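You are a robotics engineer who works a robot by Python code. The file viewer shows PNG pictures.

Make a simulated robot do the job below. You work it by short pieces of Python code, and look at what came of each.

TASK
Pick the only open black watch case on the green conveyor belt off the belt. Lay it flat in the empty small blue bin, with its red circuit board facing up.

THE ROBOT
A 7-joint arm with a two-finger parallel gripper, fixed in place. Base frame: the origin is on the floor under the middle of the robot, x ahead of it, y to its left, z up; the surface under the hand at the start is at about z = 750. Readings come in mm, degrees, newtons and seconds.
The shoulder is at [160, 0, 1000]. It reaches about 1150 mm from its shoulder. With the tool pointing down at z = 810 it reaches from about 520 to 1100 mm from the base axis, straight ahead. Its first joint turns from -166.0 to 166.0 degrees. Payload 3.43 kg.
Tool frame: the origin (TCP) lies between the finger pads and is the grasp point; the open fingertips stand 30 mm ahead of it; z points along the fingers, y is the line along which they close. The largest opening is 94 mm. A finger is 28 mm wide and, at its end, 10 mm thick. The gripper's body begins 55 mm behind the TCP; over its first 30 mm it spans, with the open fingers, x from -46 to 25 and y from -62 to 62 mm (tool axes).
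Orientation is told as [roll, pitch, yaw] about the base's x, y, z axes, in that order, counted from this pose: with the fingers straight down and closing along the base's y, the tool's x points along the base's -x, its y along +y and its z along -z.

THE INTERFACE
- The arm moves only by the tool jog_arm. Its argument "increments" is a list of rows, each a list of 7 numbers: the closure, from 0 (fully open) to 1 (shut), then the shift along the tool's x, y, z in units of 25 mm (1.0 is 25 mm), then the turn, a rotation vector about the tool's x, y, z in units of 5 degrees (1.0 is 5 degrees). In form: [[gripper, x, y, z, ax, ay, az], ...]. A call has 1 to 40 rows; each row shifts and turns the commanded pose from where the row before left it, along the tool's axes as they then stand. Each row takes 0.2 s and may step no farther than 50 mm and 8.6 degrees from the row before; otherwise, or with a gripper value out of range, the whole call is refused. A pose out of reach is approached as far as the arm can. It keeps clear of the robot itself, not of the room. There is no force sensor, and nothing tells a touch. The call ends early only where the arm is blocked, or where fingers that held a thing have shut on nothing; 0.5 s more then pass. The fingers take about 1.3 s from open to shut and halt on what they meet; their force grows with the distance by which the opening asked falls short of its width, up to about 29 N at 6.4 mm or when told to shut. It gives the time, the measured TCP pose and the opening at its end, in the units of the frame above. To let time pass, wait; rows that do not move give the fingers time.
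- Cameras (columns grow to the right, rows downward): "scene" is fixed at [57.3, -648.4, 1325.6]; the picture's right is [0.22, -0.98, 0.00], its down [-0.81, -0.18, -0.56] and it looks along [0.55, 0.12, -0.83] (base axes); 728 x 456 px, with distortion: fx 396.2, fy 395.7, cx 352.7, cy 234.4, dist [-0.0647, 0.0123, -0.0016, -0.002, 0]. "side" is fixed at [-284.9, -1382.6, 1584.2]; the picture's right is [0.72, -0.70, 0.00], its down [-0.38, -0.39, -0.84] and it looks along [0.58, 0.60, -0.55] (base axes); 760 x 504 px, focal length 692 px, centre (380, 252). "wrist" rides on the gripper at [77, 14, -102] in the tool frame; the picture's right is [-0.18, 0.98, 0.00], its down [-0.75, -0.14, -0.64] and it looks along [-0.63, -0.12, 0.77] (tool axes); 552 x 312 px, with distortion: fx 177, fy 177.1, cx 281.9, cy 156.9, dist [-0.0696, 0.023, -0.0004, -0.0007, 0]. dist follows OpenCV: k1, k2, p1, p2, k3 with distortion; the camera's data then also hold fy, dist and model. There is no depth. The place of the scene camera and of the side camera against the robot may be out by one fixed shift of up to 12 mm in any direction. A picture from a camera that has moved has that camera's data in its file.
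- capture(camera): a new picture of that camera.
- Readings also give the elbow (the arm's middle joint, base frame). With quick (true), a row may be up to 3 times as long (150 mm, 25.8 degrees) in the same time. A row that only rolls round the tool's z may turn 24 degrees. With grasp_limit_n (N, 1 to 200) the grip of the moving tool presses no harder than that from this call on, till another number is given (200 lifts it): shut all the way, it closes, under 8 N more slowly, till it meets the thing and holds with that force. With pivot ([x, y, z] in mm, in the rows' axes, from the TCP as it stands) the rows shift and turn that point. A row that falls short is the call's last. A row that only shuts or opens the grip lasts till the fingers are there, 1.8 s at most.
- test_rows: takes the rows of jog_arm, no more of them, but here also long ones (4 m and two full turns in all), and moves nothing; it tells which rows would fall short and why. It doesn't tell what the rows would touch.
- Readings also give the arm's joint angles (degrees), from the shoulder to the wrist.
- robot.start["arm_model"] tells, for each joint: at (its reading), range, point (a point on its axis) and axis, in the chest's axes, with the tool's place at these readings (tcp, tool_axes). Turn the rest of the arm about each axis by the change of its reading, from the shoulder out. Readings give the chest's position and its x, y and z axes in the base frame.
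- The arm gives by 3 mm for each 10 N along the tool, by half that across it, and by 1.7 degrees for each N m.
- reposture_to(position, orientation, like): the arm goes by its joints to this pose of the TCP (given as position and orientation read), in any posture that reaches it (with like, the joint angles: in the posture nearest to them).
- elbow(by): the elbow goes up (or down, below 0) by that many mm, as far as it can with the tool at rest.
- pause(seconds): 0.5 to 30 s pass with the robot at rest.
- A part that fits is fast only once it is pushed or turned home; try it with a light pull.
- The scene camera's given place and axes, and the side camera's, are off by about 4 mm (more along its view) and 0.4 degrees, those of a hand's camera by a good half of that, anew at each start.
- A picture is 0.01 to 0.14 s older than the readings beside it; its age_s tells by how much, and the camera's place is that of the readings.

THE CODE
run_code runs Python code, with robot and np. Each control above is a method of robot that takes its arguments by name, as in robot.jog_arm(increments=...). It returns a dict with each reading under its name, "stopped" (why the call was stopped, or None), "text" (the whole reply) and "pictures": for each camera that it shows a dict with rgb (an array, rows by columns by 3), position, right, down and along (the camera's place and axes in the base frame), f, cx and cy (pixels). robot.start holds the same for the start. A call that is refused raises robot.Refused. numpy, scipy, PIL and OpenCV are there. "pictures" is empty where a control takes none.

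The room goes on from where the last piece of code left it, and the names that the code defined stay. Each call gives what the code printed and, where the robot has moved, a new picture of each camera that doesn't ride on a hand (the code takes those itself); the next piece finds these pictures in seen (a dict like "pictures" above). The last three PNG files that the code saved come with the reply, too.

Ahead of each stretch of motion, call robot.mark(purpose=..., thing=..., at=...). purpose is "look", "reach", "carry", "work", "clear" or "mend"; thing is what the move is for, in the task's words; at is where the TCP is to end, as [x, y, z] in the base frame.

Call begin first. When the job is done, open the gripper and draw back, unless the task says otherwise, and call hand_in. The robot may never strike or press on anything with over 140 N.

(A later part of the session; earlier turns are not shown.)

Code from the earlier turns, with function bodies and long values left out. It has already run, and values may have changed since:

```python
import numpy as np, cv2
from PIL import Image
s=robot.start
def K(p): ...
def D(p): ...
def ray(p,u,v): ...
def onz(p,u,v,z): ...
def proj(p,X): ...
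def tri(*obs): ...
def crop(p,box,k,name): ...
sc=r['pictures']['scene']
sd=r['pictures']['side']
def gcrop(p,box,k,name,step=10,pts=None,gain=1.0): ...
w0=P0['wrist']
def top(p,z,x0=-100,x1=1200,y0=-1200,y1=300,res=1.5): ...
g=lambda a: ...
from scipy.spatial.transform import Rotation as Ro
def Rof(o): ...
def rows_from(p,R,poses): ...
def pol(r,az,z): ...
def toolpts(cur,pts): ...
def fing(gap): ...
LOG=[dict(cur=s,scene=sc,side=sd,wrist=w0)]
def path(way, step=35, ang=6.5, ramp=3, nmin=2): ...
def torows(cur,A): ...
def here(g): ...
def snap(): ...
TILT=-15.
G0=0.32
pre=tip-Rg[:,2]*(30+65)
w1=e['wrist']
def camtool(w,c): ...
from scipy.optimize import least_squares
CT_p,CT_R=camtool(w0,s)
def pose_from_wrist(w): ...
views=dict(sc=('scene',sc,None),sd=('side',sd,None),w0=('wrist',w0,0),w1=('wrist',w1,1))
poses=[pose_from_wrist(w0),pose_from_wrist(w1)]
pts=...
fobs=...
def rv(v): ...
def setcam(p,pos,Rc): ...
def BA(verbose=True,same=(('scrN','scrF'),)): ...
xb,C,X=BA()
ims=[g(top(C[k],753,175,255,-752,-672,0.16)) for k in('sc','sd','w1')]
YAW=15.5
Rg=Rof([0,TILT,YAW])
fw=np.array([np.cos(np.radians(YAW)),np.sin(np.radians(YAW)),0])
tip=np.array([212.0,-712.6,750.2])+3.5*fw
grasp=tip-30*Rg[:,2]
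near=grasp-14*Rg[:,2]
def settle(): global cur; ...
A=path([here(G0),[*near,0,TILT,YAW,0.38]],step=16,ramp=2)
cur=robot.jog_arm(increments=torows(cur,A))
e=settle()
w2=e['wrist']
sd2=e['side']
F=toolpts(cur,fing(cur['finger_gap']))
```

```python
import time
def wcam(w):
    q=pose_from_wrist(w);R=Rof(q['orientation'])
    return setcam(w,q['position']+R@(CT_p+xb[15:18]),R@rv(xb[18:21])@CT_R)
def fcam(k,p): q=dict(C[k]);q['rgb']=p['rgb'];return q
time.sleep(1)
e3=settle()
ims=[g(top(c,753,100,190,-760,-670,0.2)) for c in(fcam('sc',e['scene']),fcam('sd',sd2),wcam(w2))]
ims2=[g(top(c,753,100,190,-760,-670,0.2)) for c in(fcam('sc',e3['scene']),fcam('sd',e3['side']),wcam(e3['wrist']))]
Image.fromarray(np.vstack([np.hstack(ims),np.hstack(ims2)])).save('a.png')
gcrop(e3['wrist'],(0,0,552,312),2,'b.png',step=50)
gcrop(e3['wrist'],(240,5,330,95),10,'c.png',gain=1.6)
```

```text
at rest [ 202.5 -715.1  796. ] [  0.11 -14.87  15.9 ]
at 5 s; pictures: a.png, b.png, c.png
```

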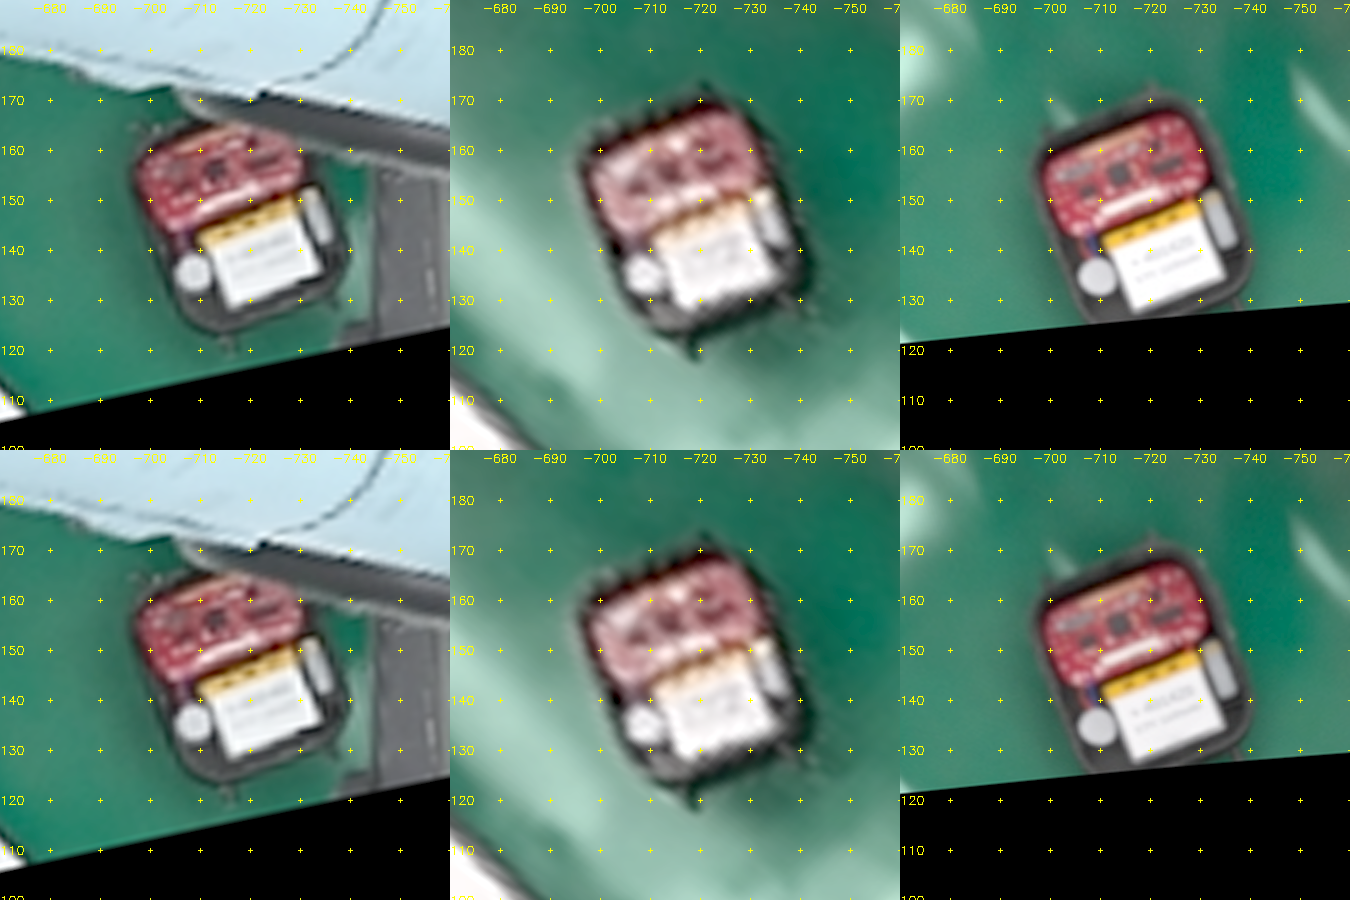

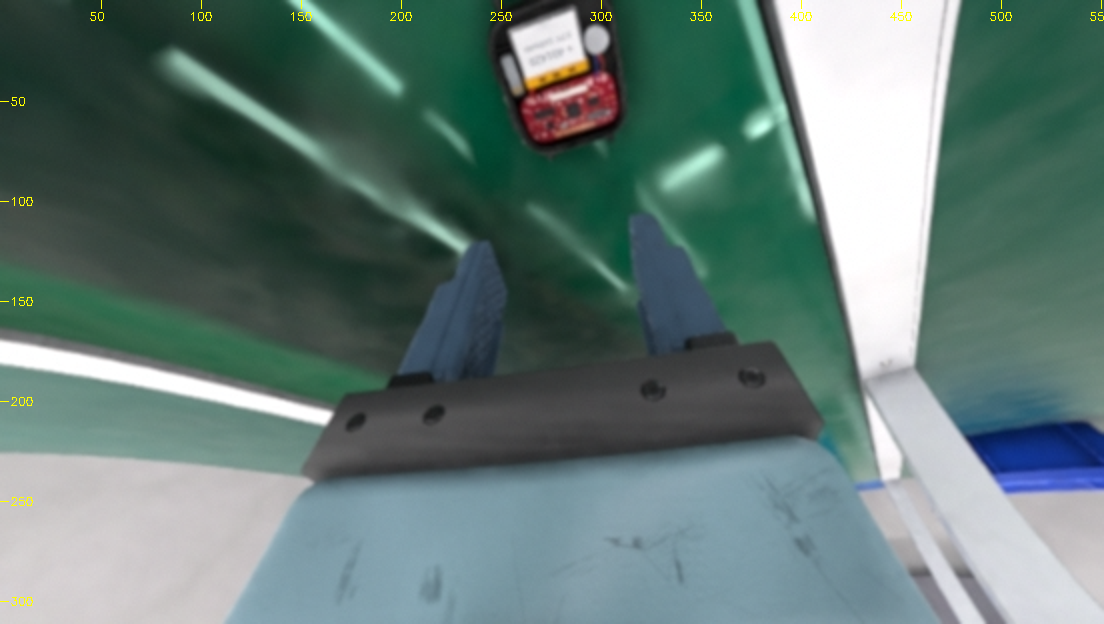

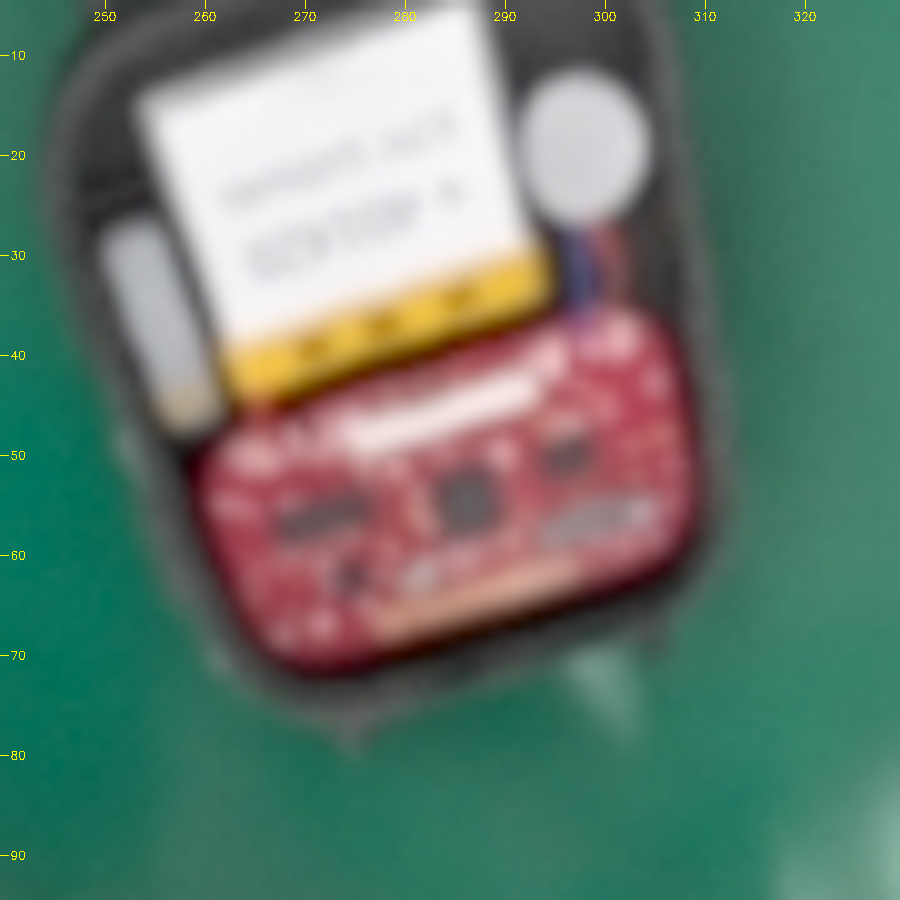

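```python
YAW=22.; Rg=Rof([0,TILT,YAW]); fw=np.array([np.cos(np.radians(YAW)),np.sin(np.radians(YAW)),0])
tip=np.array([147.5,-718.3,750.4])+3.5*fw
grasp=tip-30*Rg[:,2]; near=grasp+[0,0,10]; print(grasp,near)
h=here(0.38); h[:3]=[203.4,-714.8,795.0]
A=path([h,[165,-718.5,795,0,TILT,20.5,0.38],[*near,0,TILT,YAW,0.38]],step=16,ramp=2); print(A.round(1))
robot.mark(purpose='reach',thing='open black watch case',at=[float(x) for x in grasp])
cur=robot.jog_arm(increments=torows(dict(position=h[:3],orientation=h[3:6]),A)); print(cur['text'])
e=settle(); w3=e['wrist']; sd3=e['side']
F=toolpts(cur,fing(cur['finger_gap']))
gcrop(w3,(220,75,340,175),8,'a.png',gain=1.5,pts=proj(wcam(w3),F))
gcrop(sd3,(235,365,325,450),10,'b.png',gain=1.5,pts=proj(C['sd'],F))
```

```text
[ 143.54595829 -719.89753655  779.37777479] [ 143.54595829 -719.89753655  789.37777479]
[[ 198.4 -715.4  795.     0.1  -14.9   16.6    0.4]
 [ 188.3 -716.4  795.     0.   -14.9   18.     0.4]
 [ 173.1 -717.8  795.     0.   -15.    19.7    0.4]
 [ 158.  -719.   794.2    0.   -15.    21.1    0.4]
 [ 148.3 -719.6  791.1    0.   -15.    21.7    0.4]
 [ 143.5 -719.9  789.4    0.   -15.    22.     0.4]]
time: 6.7
position: [145.9, -720.4, 790.8]
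orientation: [-0.3, -15.3, 21.5]
finger_gap: 58.2
joint angles: [99.4, 50.6, 6.8, 87.0, 11.2, 49.7, -124.1]
elbow: [98.7, -405.9, 1283.8]
joints allow a turn about the tool's z of: [330.0, -100.0]
chest position: [159.9, -0.2, 998.9]
chest axes: [[1.0, -0.0001, -0.0002], [0.0001, 1.0, 0.0001], [0.0002, -0.0001, 1.0]]
at rest [ 146.5 -720.8  790.5] [ -0.44 -15.26  21.61]
at 7 s; pictures: scene, side, a.png, b.png
```

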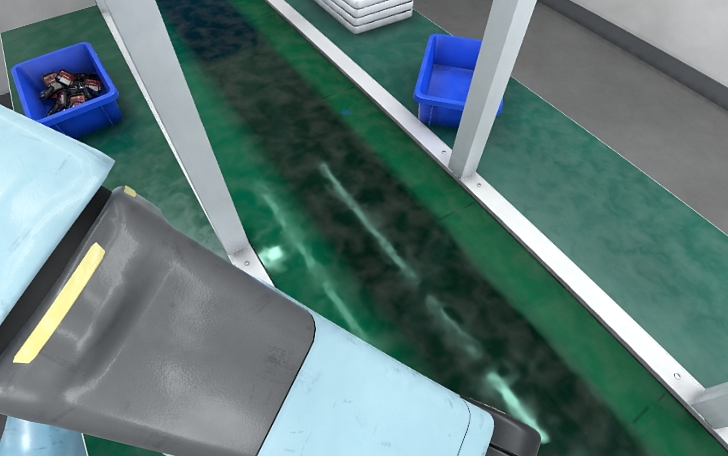

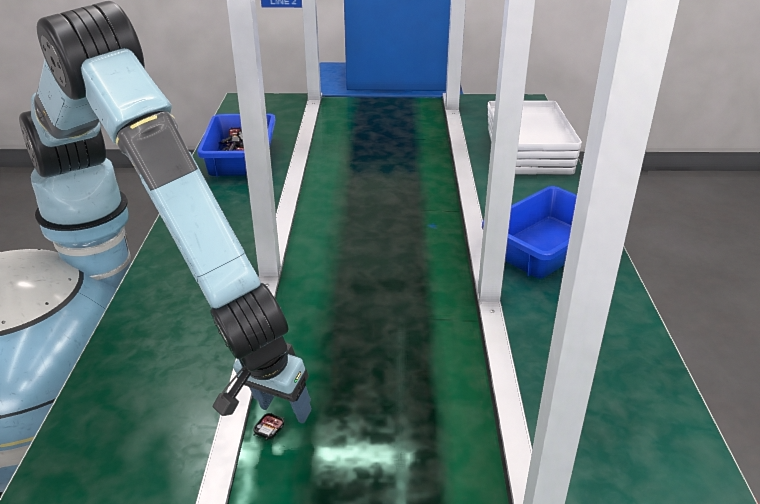

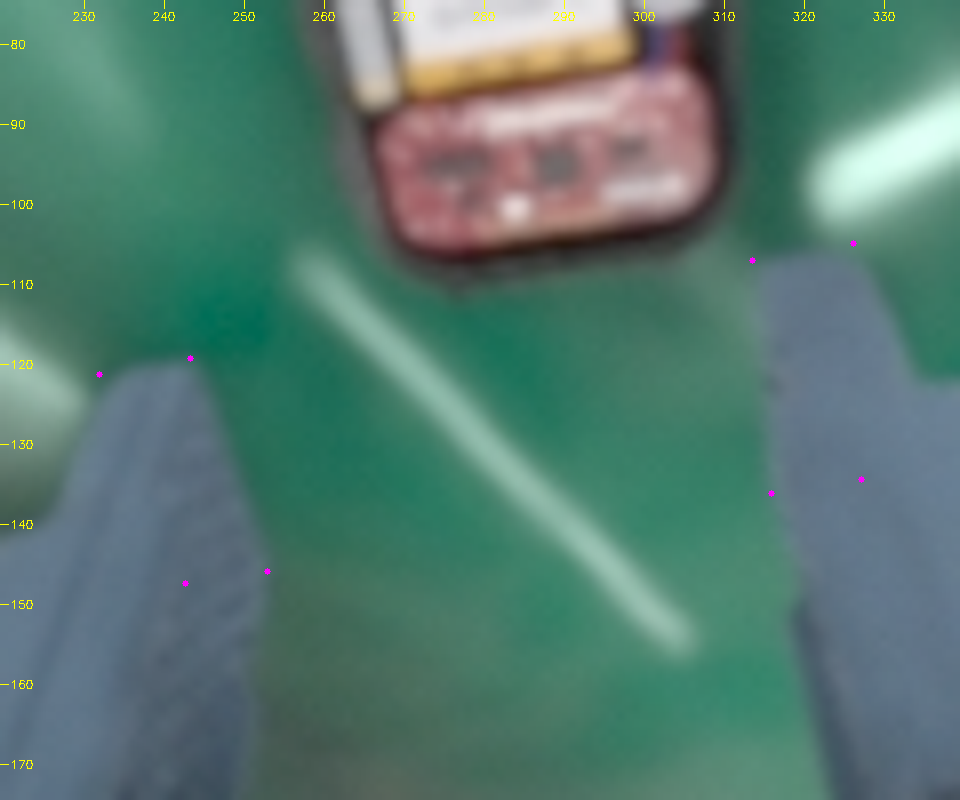

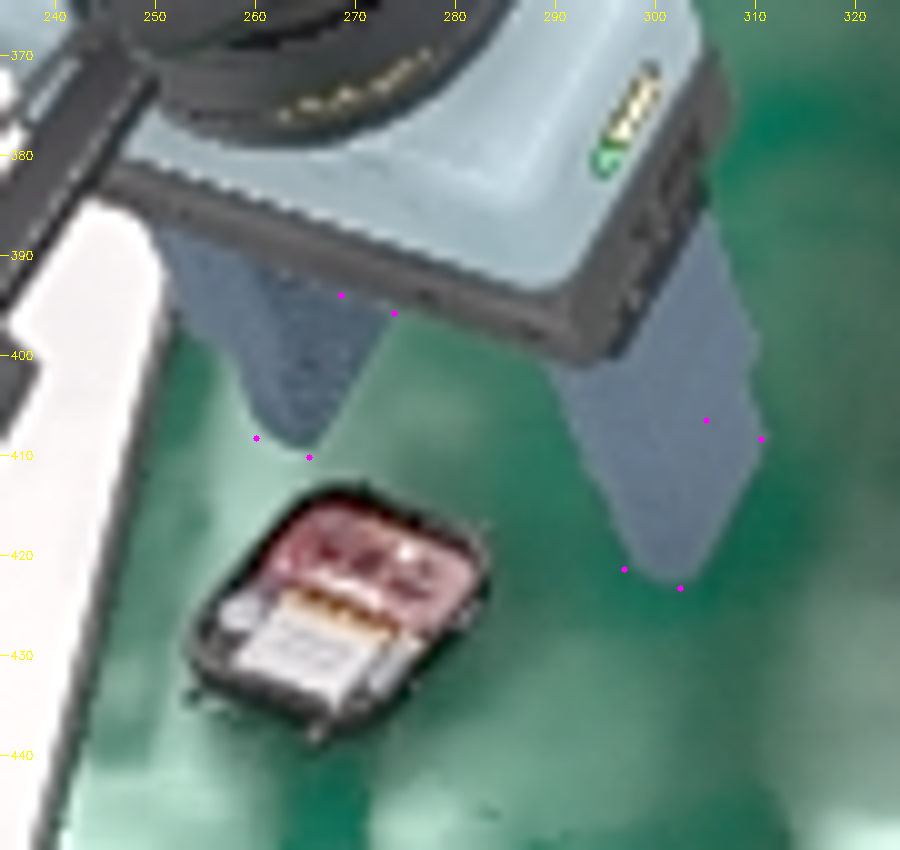

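```python
e3=e
cur=robot.pause(seconds=0.6); print(cur['text'])
e=settle(); w4=e['wrist']; sd4=e['side']
ims=[g(top(c,753,60,180,-780,-660,0.25)) for c in(fcam('sd',sd3),wcam(w3))]
ims2=[g(top(c,753,60,180,-780,-660,0.25)) for c in(fcam('sd',sd4),wcam(w4))]
Image.fromarray(np.vstack([np.hstack(ims),np.hstack(ims2)])).save('a.png')
gcrop(w4,(0,0,552,312),2,'b.png',step=50)
gcrop(w4,(240,35,330,125),10,'c.png',gain=1.6)
```

```text
time: 7.3
position: [146.1, -720.3, 790.8]
orientation: [-0.3, -15.1, 21.5]
finger_gap: 58.2
joint angles: [99.3, 50.6, 6.8, 87.0, 11.2, 49.7, -124.0]
elbow: [99.3, -409.7, 1283.6]
chest position: [159.9, -0.2, 998.9]
chest axes: [[1.0, -0.0001, -0.0002], [0.0001, 1.0, 0.0001], [0.0002, -0.0001, 1.0]]
at rest [ 146.6 -720.7  790.5] [ -0.42 -15.24  21.59]
at 7 s; pictures: scene, side, a.png, b.png, c.png
```

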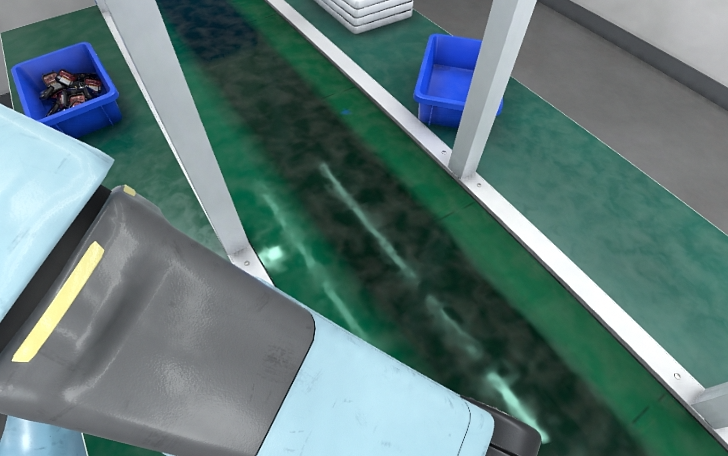

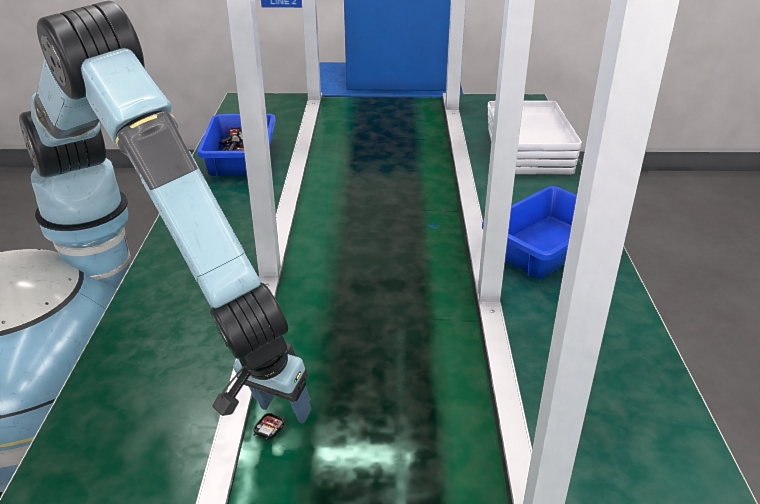

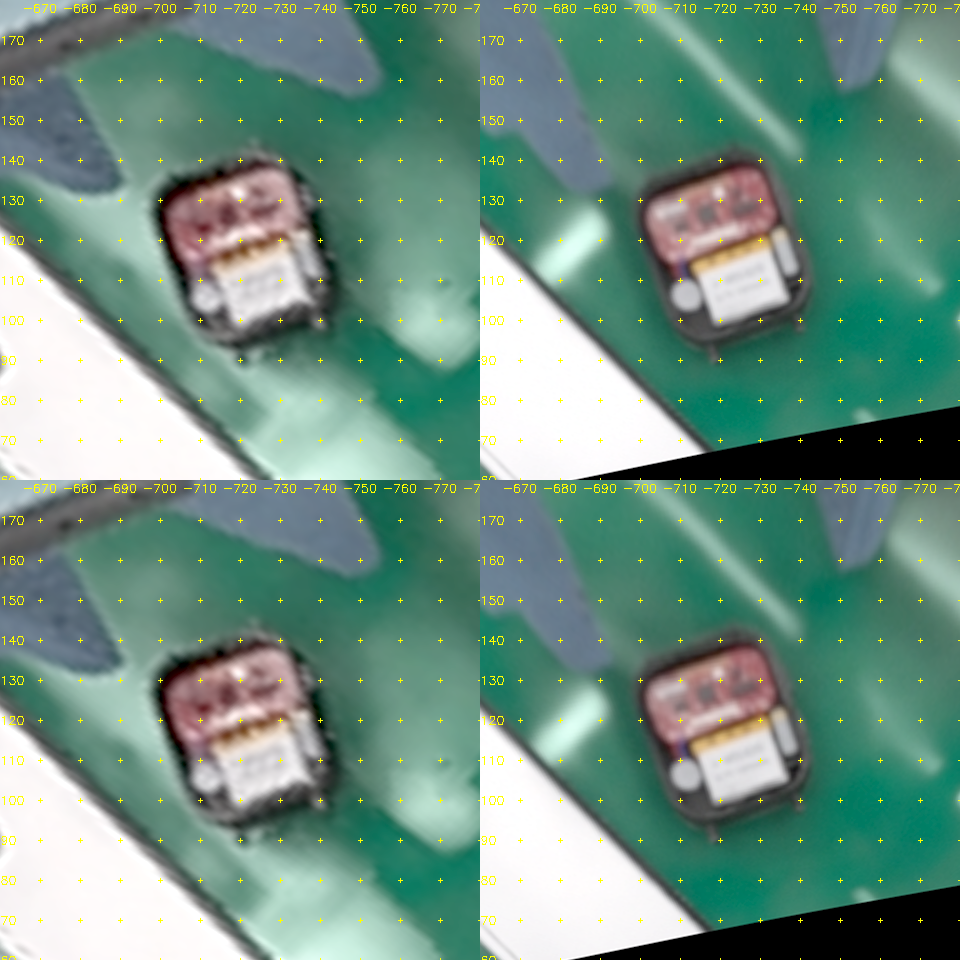

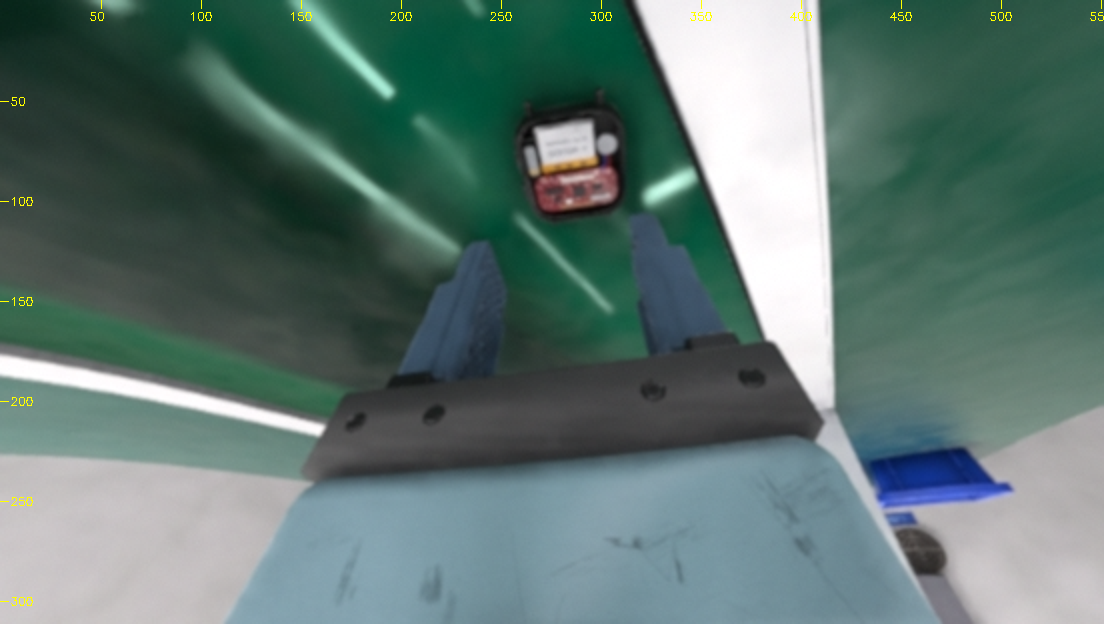

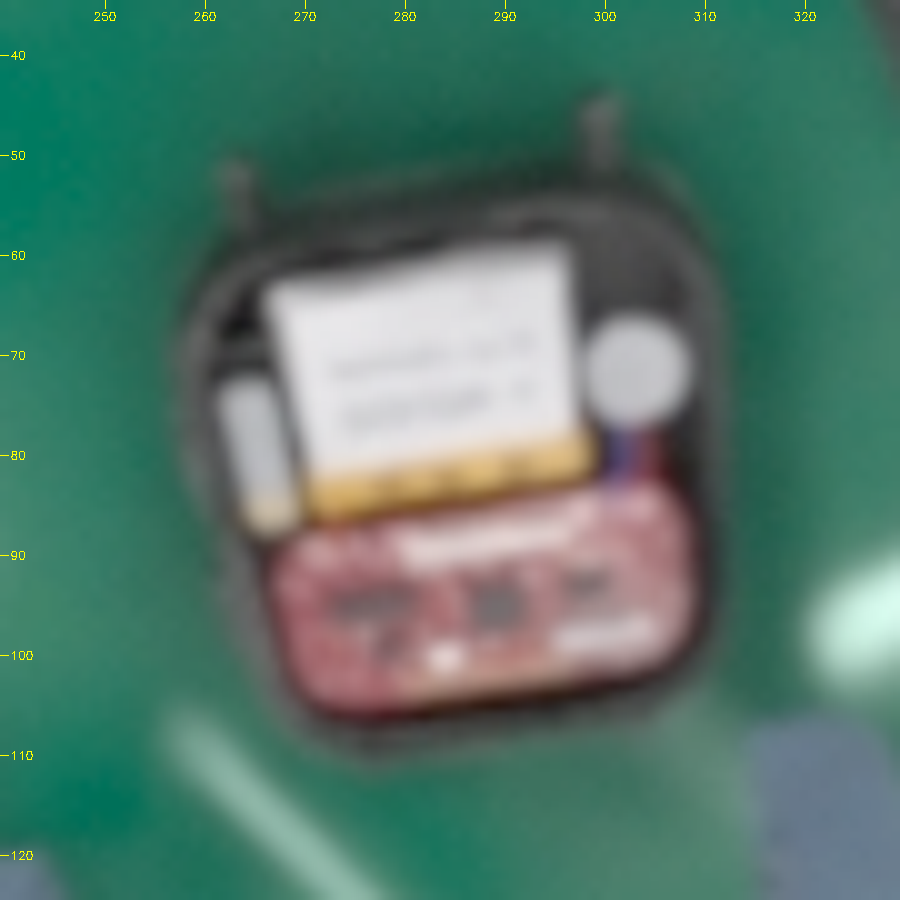

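```python
views.update(w2=('wrist',w2,2),w4=('wrist',w4,3)); poses[2:]=[pose_from_wrist(w2),pose_from_wrist(w4)]
pts.update(motor2=dict(w2=(297.6,19.2),sd=(272.7,415.1)),chip2=dict(w2=(286.2,54.7),sd=(284.9,410.5)),
           motor4=dict(w4=(303,71.5),sd=(258.3,425.7)),chip4=dict(w4=(289.1,94.9),sd=(271.2,421.0)))
fobs+= [('sd',2,(14,29.1,30),(290.7,387.3)),('sd',2,(-14,-38.1,30),(335.3,388.4)),('sd',3,(14,29.1,30),(265.5,410.1)),('sd',3,(-14,-38.1,30),(311.3,408)),
        ('w2',2,(14,29.1,30),(314,106.6)),('w2',2,(14,-29.1,30),(243.7,119.3)),('w2',2,(-14,-29.1,30),(253.3,146.2))]
xb,C,X=BA(same=(('scrN','scrF'),('motor','motor2'),('motor','motor4'),('chip','chip2'),('chip','chip4')))
def warp(p,z,xs,ys):
    Y,Xg=np.meshgrid(ys,xs);uv=proj(p,np.stack([Xg,Y,np.full_like(Xg,z)],-1).reshape(-1,3)).reshape(*Xg.shape,2).astype('f')
    return cv2.remap(p['rgb'],uv[...,0],uv[...,1],cv2.INTER_CUBIC).astype(float),Xg,Y
def hp(a,s1=1.5,s2=7): 
    a=np.log(a[...,1]+8); return cv2.GaussianBlur(a,(0,0),s1)-cv2.GaussianBlur(a,(0,0),s2)
def sweep(a,b,x0,x1,y0,y1,lo=810,hi=1350):
    xs=np.arange(x0,x1,1.5);ys=np.arange(y0,y1,1.5);out=[]
    zs=np.arange(735,757,1.)
    for z in zs:
        A_,Xg,Y=warp(a,z,xs,ys);B_,_,_=warp(b,z,xs,ys);m=(Xg-Y>lo)&(Xg-Y<hi)
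        out.append(np.corrcoef(np.clip(hp(A_)[m],-.05,.05),np.clip(hp(B_)[m],-.05,.05))[0,1])
    return zs[np.argmax(out)],round(max(out),2),round(min(out),2)
for box in((250,380,-760,-640),(380,520,-650,-500),(520,680,-500,-350),(400,560,-800,-650),(200,300,-800,-740)):
    print(box,sweep(C['sc'],C['sd'],*box))
for a,b in(('w1','w2'),('w2','w4'),('w1','w4'),('sc','w2'),('sd','w2'),('sd','w4'),('sd','w1')):
    print(a,b,sweep(C[a],C[b],215,290,-840,-775))
```

```text
chi2 30.85462582464231 72
[ 0.99 -1.   -0.41 -0.3   0.09 -0.04 -1.22 -0.55 -0.92 -0.31  0.18  0.06 -0.5  -3.48 -2.99  1.04  0.81 -1.53  0.05 -0.14 -0.    0.18 -0.83  0.15
 -0.13 -0.04  0.01 -0.3   0.62 -0.04  0.11  0.    0.04  0.25  0.11  0.04  0.01 -0.   -0.01 -0.13  0.14 -0.12  0.    0.   -0.  ]
motor [ 199.9 -702.   753.7] [0.8 0.6 1. ]
batt [ 202.  -716.   752.8] [0.8 0.6 1.1]
chip [ 220.5 -708.   752.4] [0.8 0.6 1. ]
scrN [ 341.3 -411.4  750.1] [1.1 1.2 1.3]
scrF [ 602.9 -782.9  750.2] [2.  1.3 1.4]
blue [ 761.8 -483.1  744.6] [6.2 3.6 5. ]
binf [ 979.3 -658.1  753.4] [7.  3.  4.6]
motor2 [ 134.4 -709.6  753.8] [0.7 0.6 1.1]
chip2 [ 155.6 -713.7  752.4] [0.7 0.6 1. ]
motor4 [ 105.4 -711.6  753.8] [0.8 0.7 1.1]
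chip4 [ 126.4 -716.5  752.4] [0.8 0.7 1. ]
(250, 380, -760, -640) (np.float64(746.0), np.float64(0.75), np.float64(0.26))
(380, 520, -650, -500) (np.float64(746.0), np.float64(0.65), np.float64(0.36))
(520, 680, -500, -350) (np.float64(746.0), np.float64(0.82), np.float64(0.45))
(400, 560, -800, -650) (np.float64(745.0), np.float64(0.82), np.float64(0.35))
(200, 300, -800, -740) (np.float64(746.0), np.float64(0.79), np.float64(0.22))
w1 w2 (np.float64(753.0), np.float64(0.77), np.float64(0.37))
w2 w4 (np.float64(735.0), np.float64(0.11), np.float64(-0.02))
w1 w4 (np.float64(745.0), np.float64(0.17), np.float64(0.02))
sc w2 (np.float64(739.0), np.float64(0.07), np.float64(-0.21))
sd w2 (np.float64(746.0), np.float64(0.49), np.float64(-0.04))
sd w4 (np.float64(745.0), np.float64(0.12), np.float64(-0.17))
sd w1 (np.float64(746.0), np.float64(0.62), np.float64(0.22))
at 7 s; pictures: none, as the robot has not moved
```

```python
YAW=19.; Rg=Rof([0,TILT,YAW]); fw=np.array([np.cos(np.radians(YAW)),np.sin(np.radians(YAW)),0])
tip=np.array([117.7,-721.9,750.4])+3.5*fw
grasp=tip-30*Rg[:,2]; print(grasp)
aim=grasp+[-2,0.3,-1.0]
h=here(0.44); h[:3]=[146.4,-720.5,790.6]
A=path([h,[122,-720.6,789.5,0.1,TILT,19.3,0.48],[*aim,0.2,TILT+.1,YAW,0.48]],step=10,ramp=2); A[:,6]=0.48; print(A.round(1))
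robot.mark(purpose='reach',thing='open black watch case',at=[float(x) for x in grasp])
cur=robot.jog_arm(increments=torows(dict(position=h[:3],orientation=h[3:6]),A)); print(cur['text'])
e=settle(); w5=e['wrist']; sd5=e['side']
F=toolpts(cur,fing(cur['finger_gap'])); print(F.round(1))
gcrop(w5,(220,75,340,175),8,'a.png',gain=1.5,pts=proj(wcam(w5),F))
gcrop(sd5,(225,375,315,460),10,'b.png',gain=1.5,pts=proj(C['sd'],F))
Image.fromarray(g(top(wcam(w5),753,60,180,-780,-660,0.2))).save('c.png')
```

```text
[ 113.66776857 -723.28840862  779.37777479]
[[ 143.7 -720.5  790.6   -0.4  -15.2   21.3    0.5]
 [ 138.3 -720.5  790.5   -0.2  -15.2   20.7    0.5]
 [ 130.3 -720.5  790.2   -0.   -15.1   19.9    0.5]
 [ 122.3 -720.6  789.5    0.1  -15.    19.3    0.5]
 [ 115.9 -721.5  785.1    0.2  -14.9   19.1    0.5]
 [ 113.  -722.5  780.7    0.2  -14.9   19.     0.5]
 [ 111.7 -723.   778.4    0.2  -14.9   19.     0.5]]
time: 8.9
position: [113.7, -721.8, 779.4]
orientation: [0.2, -14.9, 19.3]
finger_gap: 48.5
joint angles: [101.3, 51.8, 6.0, 86.0, 11.2, 49.9, -124.3]
elbow: [83.6, -410.9, 1278.3]
joints allow a turn about the tool's z of: [330.0, -90.0]
chest position: [160.0, 0.1, 998.9]
chest axes: [[1.0, -0.0001, -0.0003], [0.0001, 1.0, -0.0003], [0.0003, 0.0003, 1.0]]
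at rest [ 113.  -722.4  781.2] [  0.13 -14.91  19.37]
[[ 141.1 -738.2  755.8]
 [ 115.6 -747.2  748.6]
 [ 144.4 -747.6  755.7]
 [ 118.9 -756.6  748.5]
 [ 125.  -692.4  755.9]
 [  99.5 -701.4  748.7]
 [ 121.7 -683.   755.9]
 [  96.2 -692.   748.7]]
at 9 s; pictures: scene, side, a.png, b.png, c.png
```

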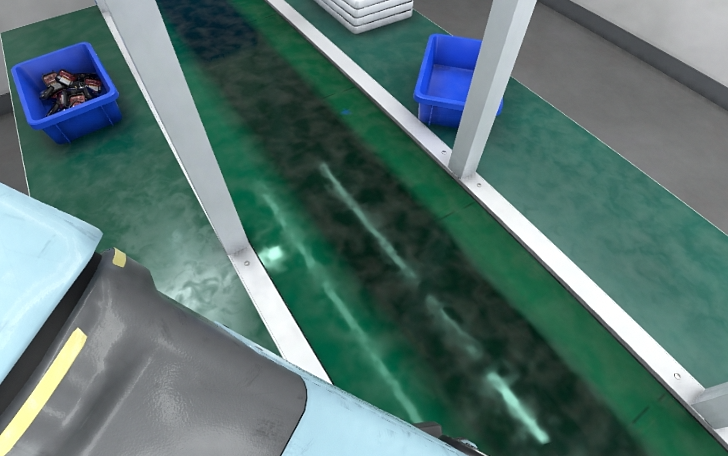

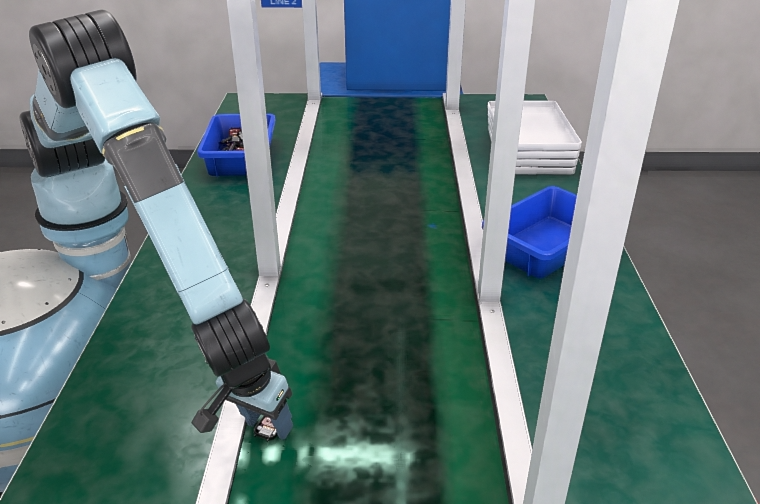

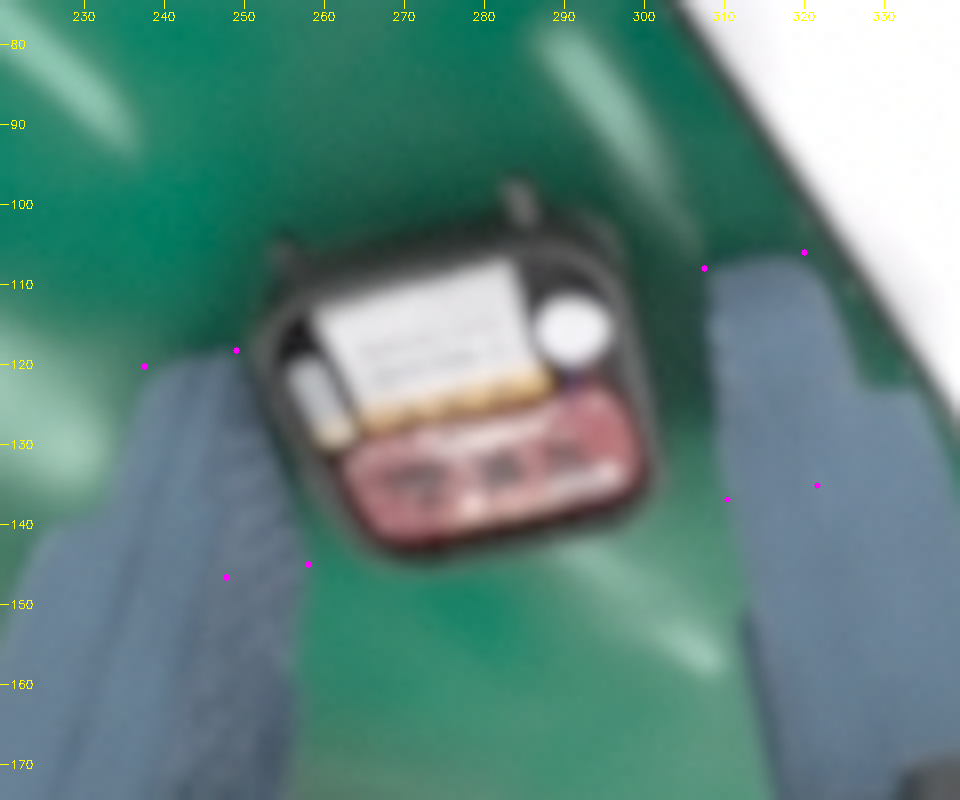

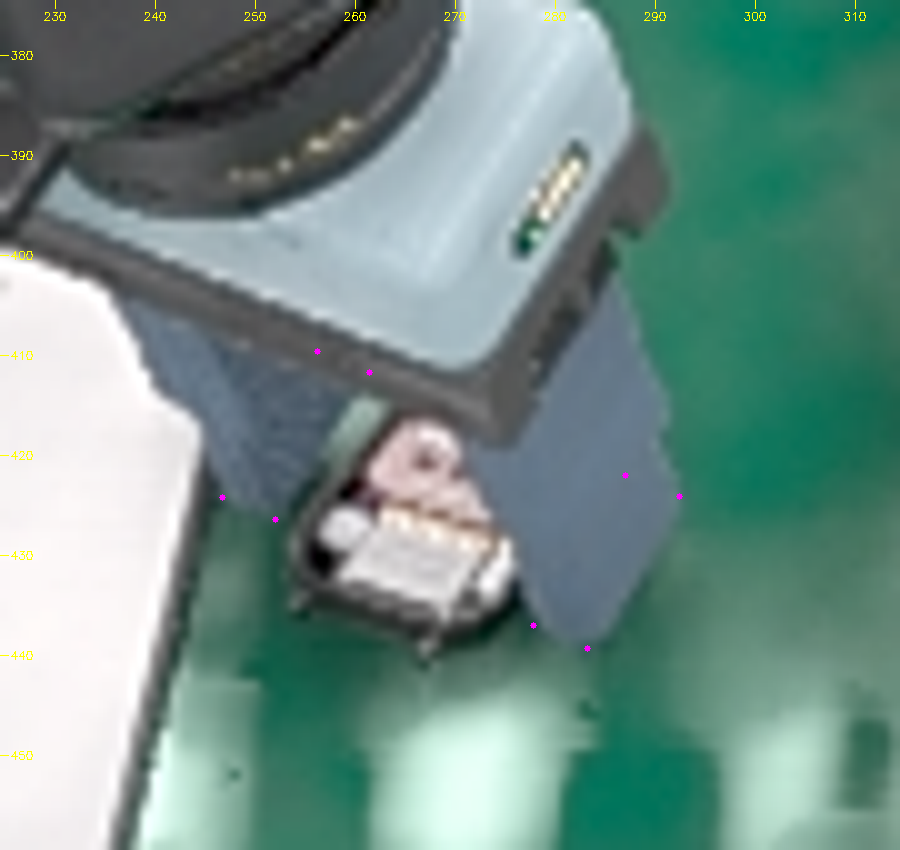

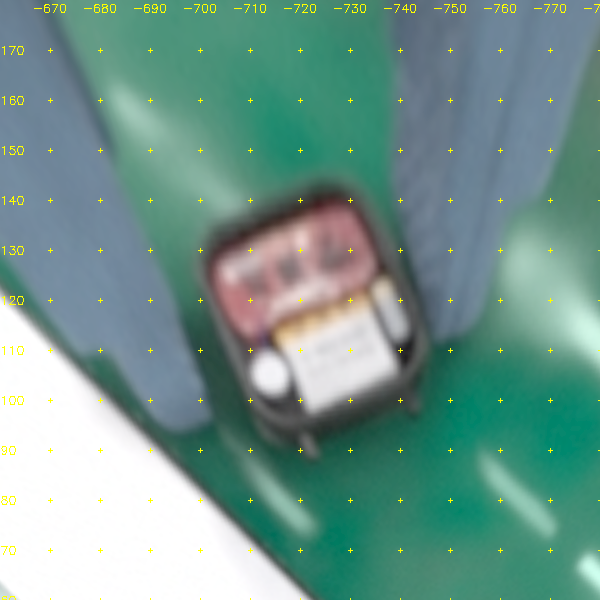

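```python
R=Rof(cur['orientation']); d=R.T@np.array([0.3,-0.8,-1.2])/25
robot.mark(purpose='reach',thing='open black watch case',at=[float(x) for x in grasp])
cur=robot.jog_arm(increments=[[0.50,*map(float,d),0,0,0],[1,0,0,0,0,0,0]],grasp_limit_n=15); print(cur['text'])
cur_read=cur
e=settle(); w6=e['wrist']; sd6=e['side']; curG=cur
F=toolpts(cur,fing(cur['finger_gap'])); print(F.round(1))
gcrop(w6,(220,75,340,175),8,'a.png',gain=1.5,pts=proj(wcam(w6),F))
gcrop(sd6,(225,375,315,460),10,'b.png',gain=1.5,pts=proj(C['sd'],F))
Image.fromarray(np.hstack([g(top(c,753,70,170,-770,-670,0.2)) for c in (wcam(w6),fcam('sd',sd6))])).save('c.png')
```

```text
time: 10.0
position: [113.5, -724.1, 778.4]
orientation: [0.1, -14.9, 19.5]
finger_gap: 37.7
joint angles: [101.2, 52.0, 6.0, 85.5, 11.0, 50.0, -124.4]
elbow: [83.9, -410.0, 1274.7]
joints allow a turn about the tool's z of: [330.0, -90.0]
chest position: [160.0, 0.1, 998.9]
chest axes: [[1.0, -0.0001, -0.0003], [0.0001, 1.0, -0.0003], [0.0003, 0.0003, 1.0]]
at rest [ 112.8 -725.9  778.9] [  0.09 -14.78  19.5 ]
[[ 139.1 -736.6  753.4]
 [ 113.6 -745.6  746.3]
 [ 142.4 -746.   753.4]
 [ 116.9 -755.   746.3]
 [ 126.5 -701.   753.5]
 [ 101.  -710.1  746.3]
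 [ 123.2 -691.6  753.5]
 [  97.6 -700.6  746.3]]
at 10 s; pictures: scene, side, a.png, b.png, c.png
```

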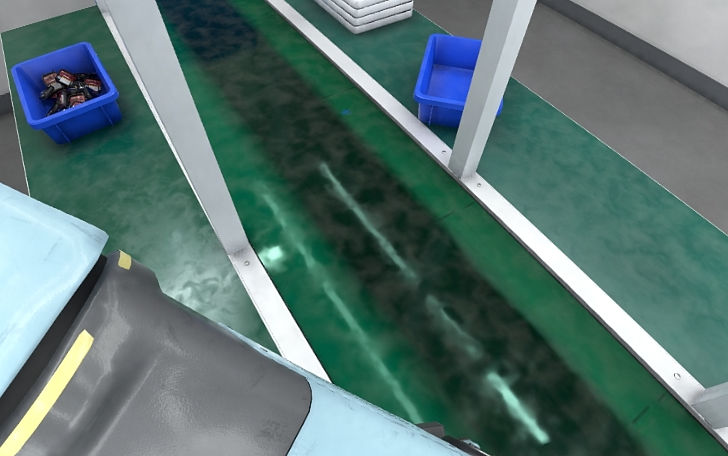

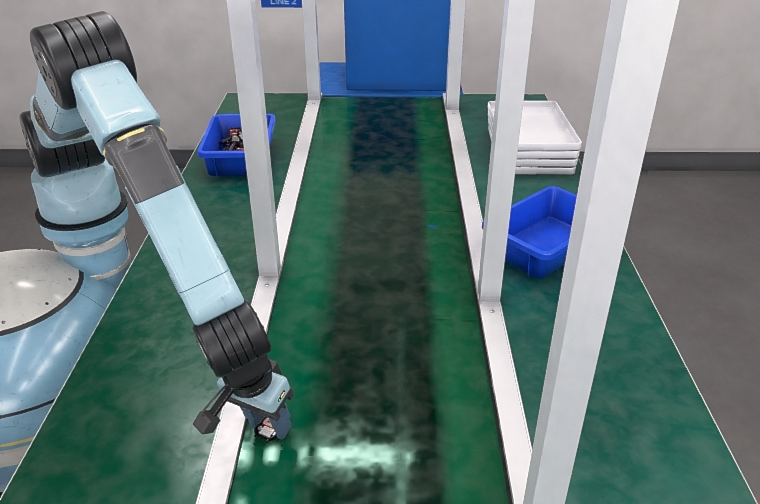

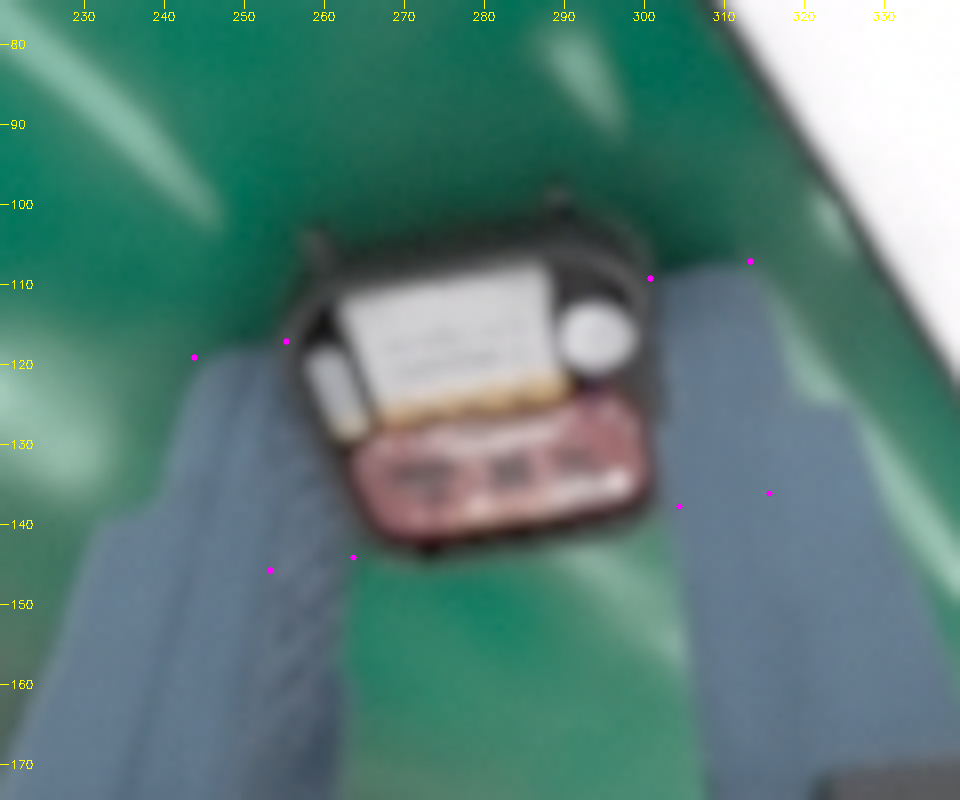

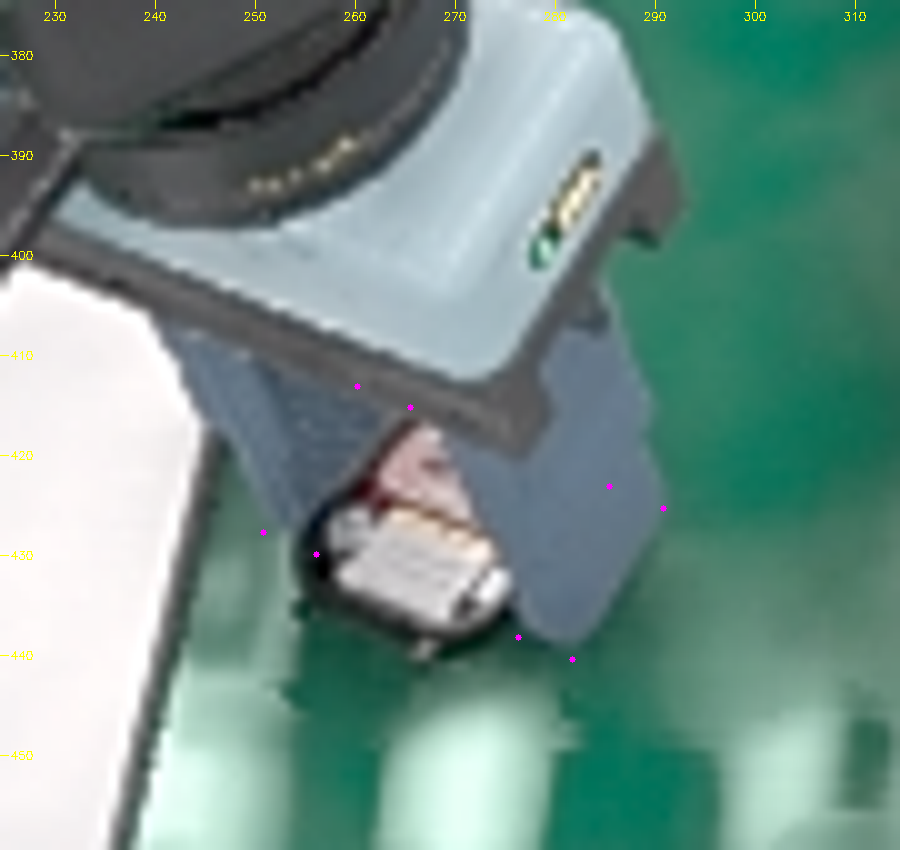

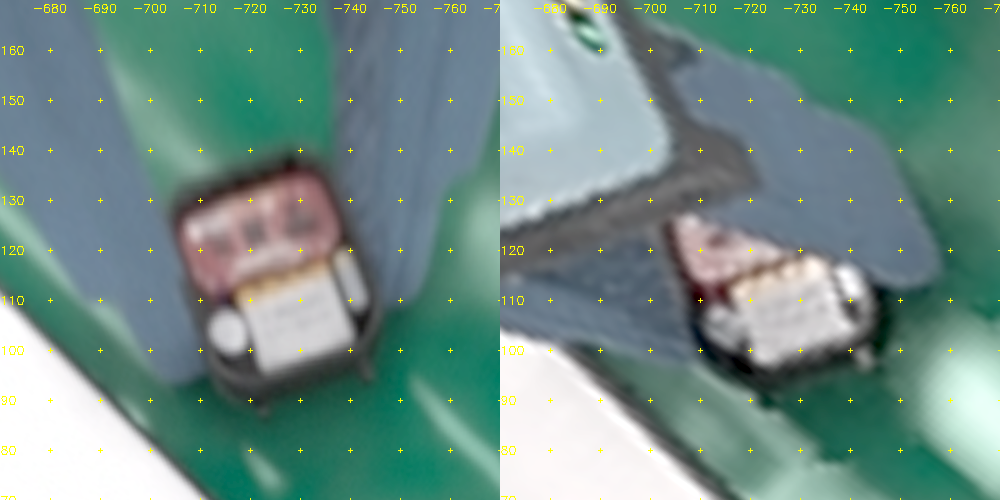

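```python
AM=s['arm_model']; q0=np.array(AM['at']); AP=np.array(AM['point']); AX=np.array(AM['axis']); CH=np.array(s['chest position']); RNG=np.array(AM['range'])
def fk(q):
    R=np.eye(3);t=np.zeros(3);P=[];Z=[]
    for i in range(7):
        P.append(R@AP[i]+t+CH);Z.append(R@AX[i])
        Ri=rv(AX[i]/np.linalg.norm(AX[i])*(q[i]-q0[i])); t=t+R@(AP[i]-Ri@AP[i]); R=R@Ri
    return R@np.array(AM['tcp'])+t+CH, R@np.array(AM['tool_axes']).T, np.array(P), np.array(Z)
def jac(q):
    p,R,P,Z=fk(q); return p,R,np.vstack([np.cross(Z,p-P).T/1000,Z.T])
def ikstep(q,pt,Rt,Wt=np.ones(7),pull=None):
    q=np.array(q,float)
    for it in range(30):
        p,R,J=jac(q); er=np.r_[(pt-p)/1000,Ro.from_matrix(Rt@R.T).as_rotvec()]
        if np.linalg.norm(er)<1e-5: break
        Jw=J*Wt; dq=Wt*(Jw.T@np.linalg.solve(Jw@Jw.T+1e-5*np.eye(6),er)); dq*=min(1,0.05/np.abs(dq).max()); q+=np.degrees(dq)
    return q
for L in LOG[1:]:
    q=L['cur']['joint angles']; p,R,P,Z=fk(q); print(q,(p-L['cur']['position']).round(1),(P[3]-L['cur']['elbow']).round(1))
A=path([[176.1,-452,1004.5,0,0,0,0],[179,-640,945,0,-11,12,0.24],[*pre,0,TILT,16,G0]])
q=q0
for a in A: q=ikstep(q,a[:3],Rof(a[3:6]))
print('min-norm',q.round(1))
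for L in LOG[2:]:
    q=ikstep(q,np.array(L['cur']['position']),Rof(L['cur']['orientation'])); print(q.round(1))
for n,uv in dict(nl=(227.5,255),nr=(249,244.5),f1=(447.7,165.7),f2=(460,178.5),f3=(475.5,171)).items(): print(n,onz(C['sc'],*uv,750).round())
for n,uv in dict(nl=(258.5,276),nr=(277.5,276),f2=(480,301),f3=(500,301)).items(): print(n,onz(C['sd'],*uv,750).round())
```

```text
[95.7, 45.1, 5.3, 88.9, 13.3, 51.6, -116.4] [ 0.  -0.3  1.6] [-1.  -1.3 -0.5]
[95.7, 45.1, 5.3, 88.9, 13.3, 51.6, -116.4] [-1.3  1.4  1.7] [-1.  -1.3 -0.5]
[94.4, 49.0, 5.8, 89.4, 13.6, 46.9, -116.0] [0.8 0.2 0.8] [-1.3 -0.4  0.7]
[94.4, 49.0, 5.8, 89.4, 13.6, 46.9, -116.0] [0.8 0.2 0.8] [-1.3 -0.4  0.7]
[99.4, 50.6, 6.8, 87.0, 11.2, 49.7, -124.1] [-0.7  0.4  0.6] [-1.4 -1.5 -0. ]
[99.3, 50.6, 6.8, 87.0, 11.2, 49.7, -124.0] [0.4 0.3 0.6] [-1.3  2.2  0.2]
[101.3, 51.8, 6.0, 86.0, 11.2, 49.9, -124.3] [-0.3  0.2 -0.8] [-1.5  0.1 -3.3]
[101.2, 52.0, 6.0, 85.5, 11.0, 50.0, -124.4] [0.1 0.6 1.6] [-1.3 -1.9 -1.1]
min-norm [  96.    45.5    6.1   88.5   12.7   51.4 -115.9]
[  96.1   45.4    6.1   88.7   12.7   51.4 -115.9]
[  94.8   49.1    6.3   89.4   13.    46.8 -115.7]
[  94.8   49.1    6.3   89.4   13.    46.8 -115.7]
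[  99.6   50.7    7.2   87.    10.9   49.5 -123.8]
[  99.6   50.7    7.2   87.    10.8   49.5 -123.8]
[ 101.5   51.7    6.3   86.    10.9   49.8 -124.2]
[ 101.3   52.2    6.2   85.4   10.7   49.9 -124.2]
nl [ 348. -375.  750.]
nr [ 376. -403.  750.]
f1 [ 639. -721.  750.]
f2 [ 610. -747.  750.]
f3 [ 637. -776.  750.]
nl [ 348. -375.  750.]
nr [ 376. -402.  750.]
f2 [ 611. -747.  750.]
f3 [ 639. -775.  750.]
at 10 s; pictures: none, as the robot has not moved
```

```python
def cyl(c,ax,r,h,n=16):
    ax=ax/np.linalg.norm(ax);u=np.cross(ax,[0.3,0.2,1]);u/=np.linalg.norm(u);v=np.cross(ax,u);t=np.linspace(0,2*np.pi,n,endpoint=False)
    ring=r*(np.outer(np.cos(t),u)+np.outer(np.sin(t),v)); return np.vstack([c+ring+k*h*ax for k in(-1,0,1)])
def beam(a,b,ax,w0_,w1_,n=12):
    d=(b-a)/np.linalg.norm(b-a);u=ax-d*(ax@d);u/=np.linalg.norm(u);v=np.cross(d,u)
    return np.array([a+(b-a)*t+(w0_+(w1_-w0_)*t)*(i*u+j*v) for t in np.linspace(0,1,n) for i in(-1,1) for j in(-1,1)])
HAND=np.array([[x,y,z] for x in(-46,-10,25) for y in(-62,-30,0,30,62) for z in(-55,-110)]+[[x,y,z] for x in(-14,14) for y in(-42,42) for z in(-50,-20,5)]+[[x,y,30] for x in(-30,28) for y in(-30,30)]+[[x,y,z] for x in(68,108) for y in(-2,34) for z in(-90,-132)],float)
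def body(q):
    p,R,P,Z=fk(q); f0=P[5]-Z[4]*400
    return dict(upper=beam(P[1],P[3],Z[3],55,58),elbow=cyl(P[3],Z[3],60,62),fore=np.vstack([beam(f0,P[4],Z[3],48,46,4),beam(P[4],P[5],Z[5],46,40)]),wrist=cyl(P[5],Z[5],48,52),hand=p+HAND@R.T)
POSTS=dict(near=np.array([376,-375.]),far=np.array([638.5,-748.]))
def pd(Pn,c):
    d=(Pn[:,:2]-c)@np.array([[1,1],[1,-1]])/2**.5; return np.linalg.norm(np.maximum(np.abs(d)-20,0),axis=1).min()
def clear(q):
    B=body(q); return {k:min((round(pd(v,c)),n) for n,v in B.items()) for k,c in POSTS.items()}
B=body(cur['joint angles'])
gcrop(sd6,(0,0,340,460),2,'a.png',step=50,pts=proj(C['sd'],np.vstack(list(B.values()))))
Image.fromarray(np.vstack([np.hstack([g(top(C[k],z,720,1040,-830,-600,0.55)) for k in('sc','sd')]) for z in(825,)])).save('b.png')
Image.fromarray(np.vstack([np.hstack([g(top(C[k],z,720,1040,-830,-600,0.55)) for k in('sc','sd')]) for z in(752,)])).save('c.png')
```

```text
at 10 s; pictures: a.png, b.png, c.png
```

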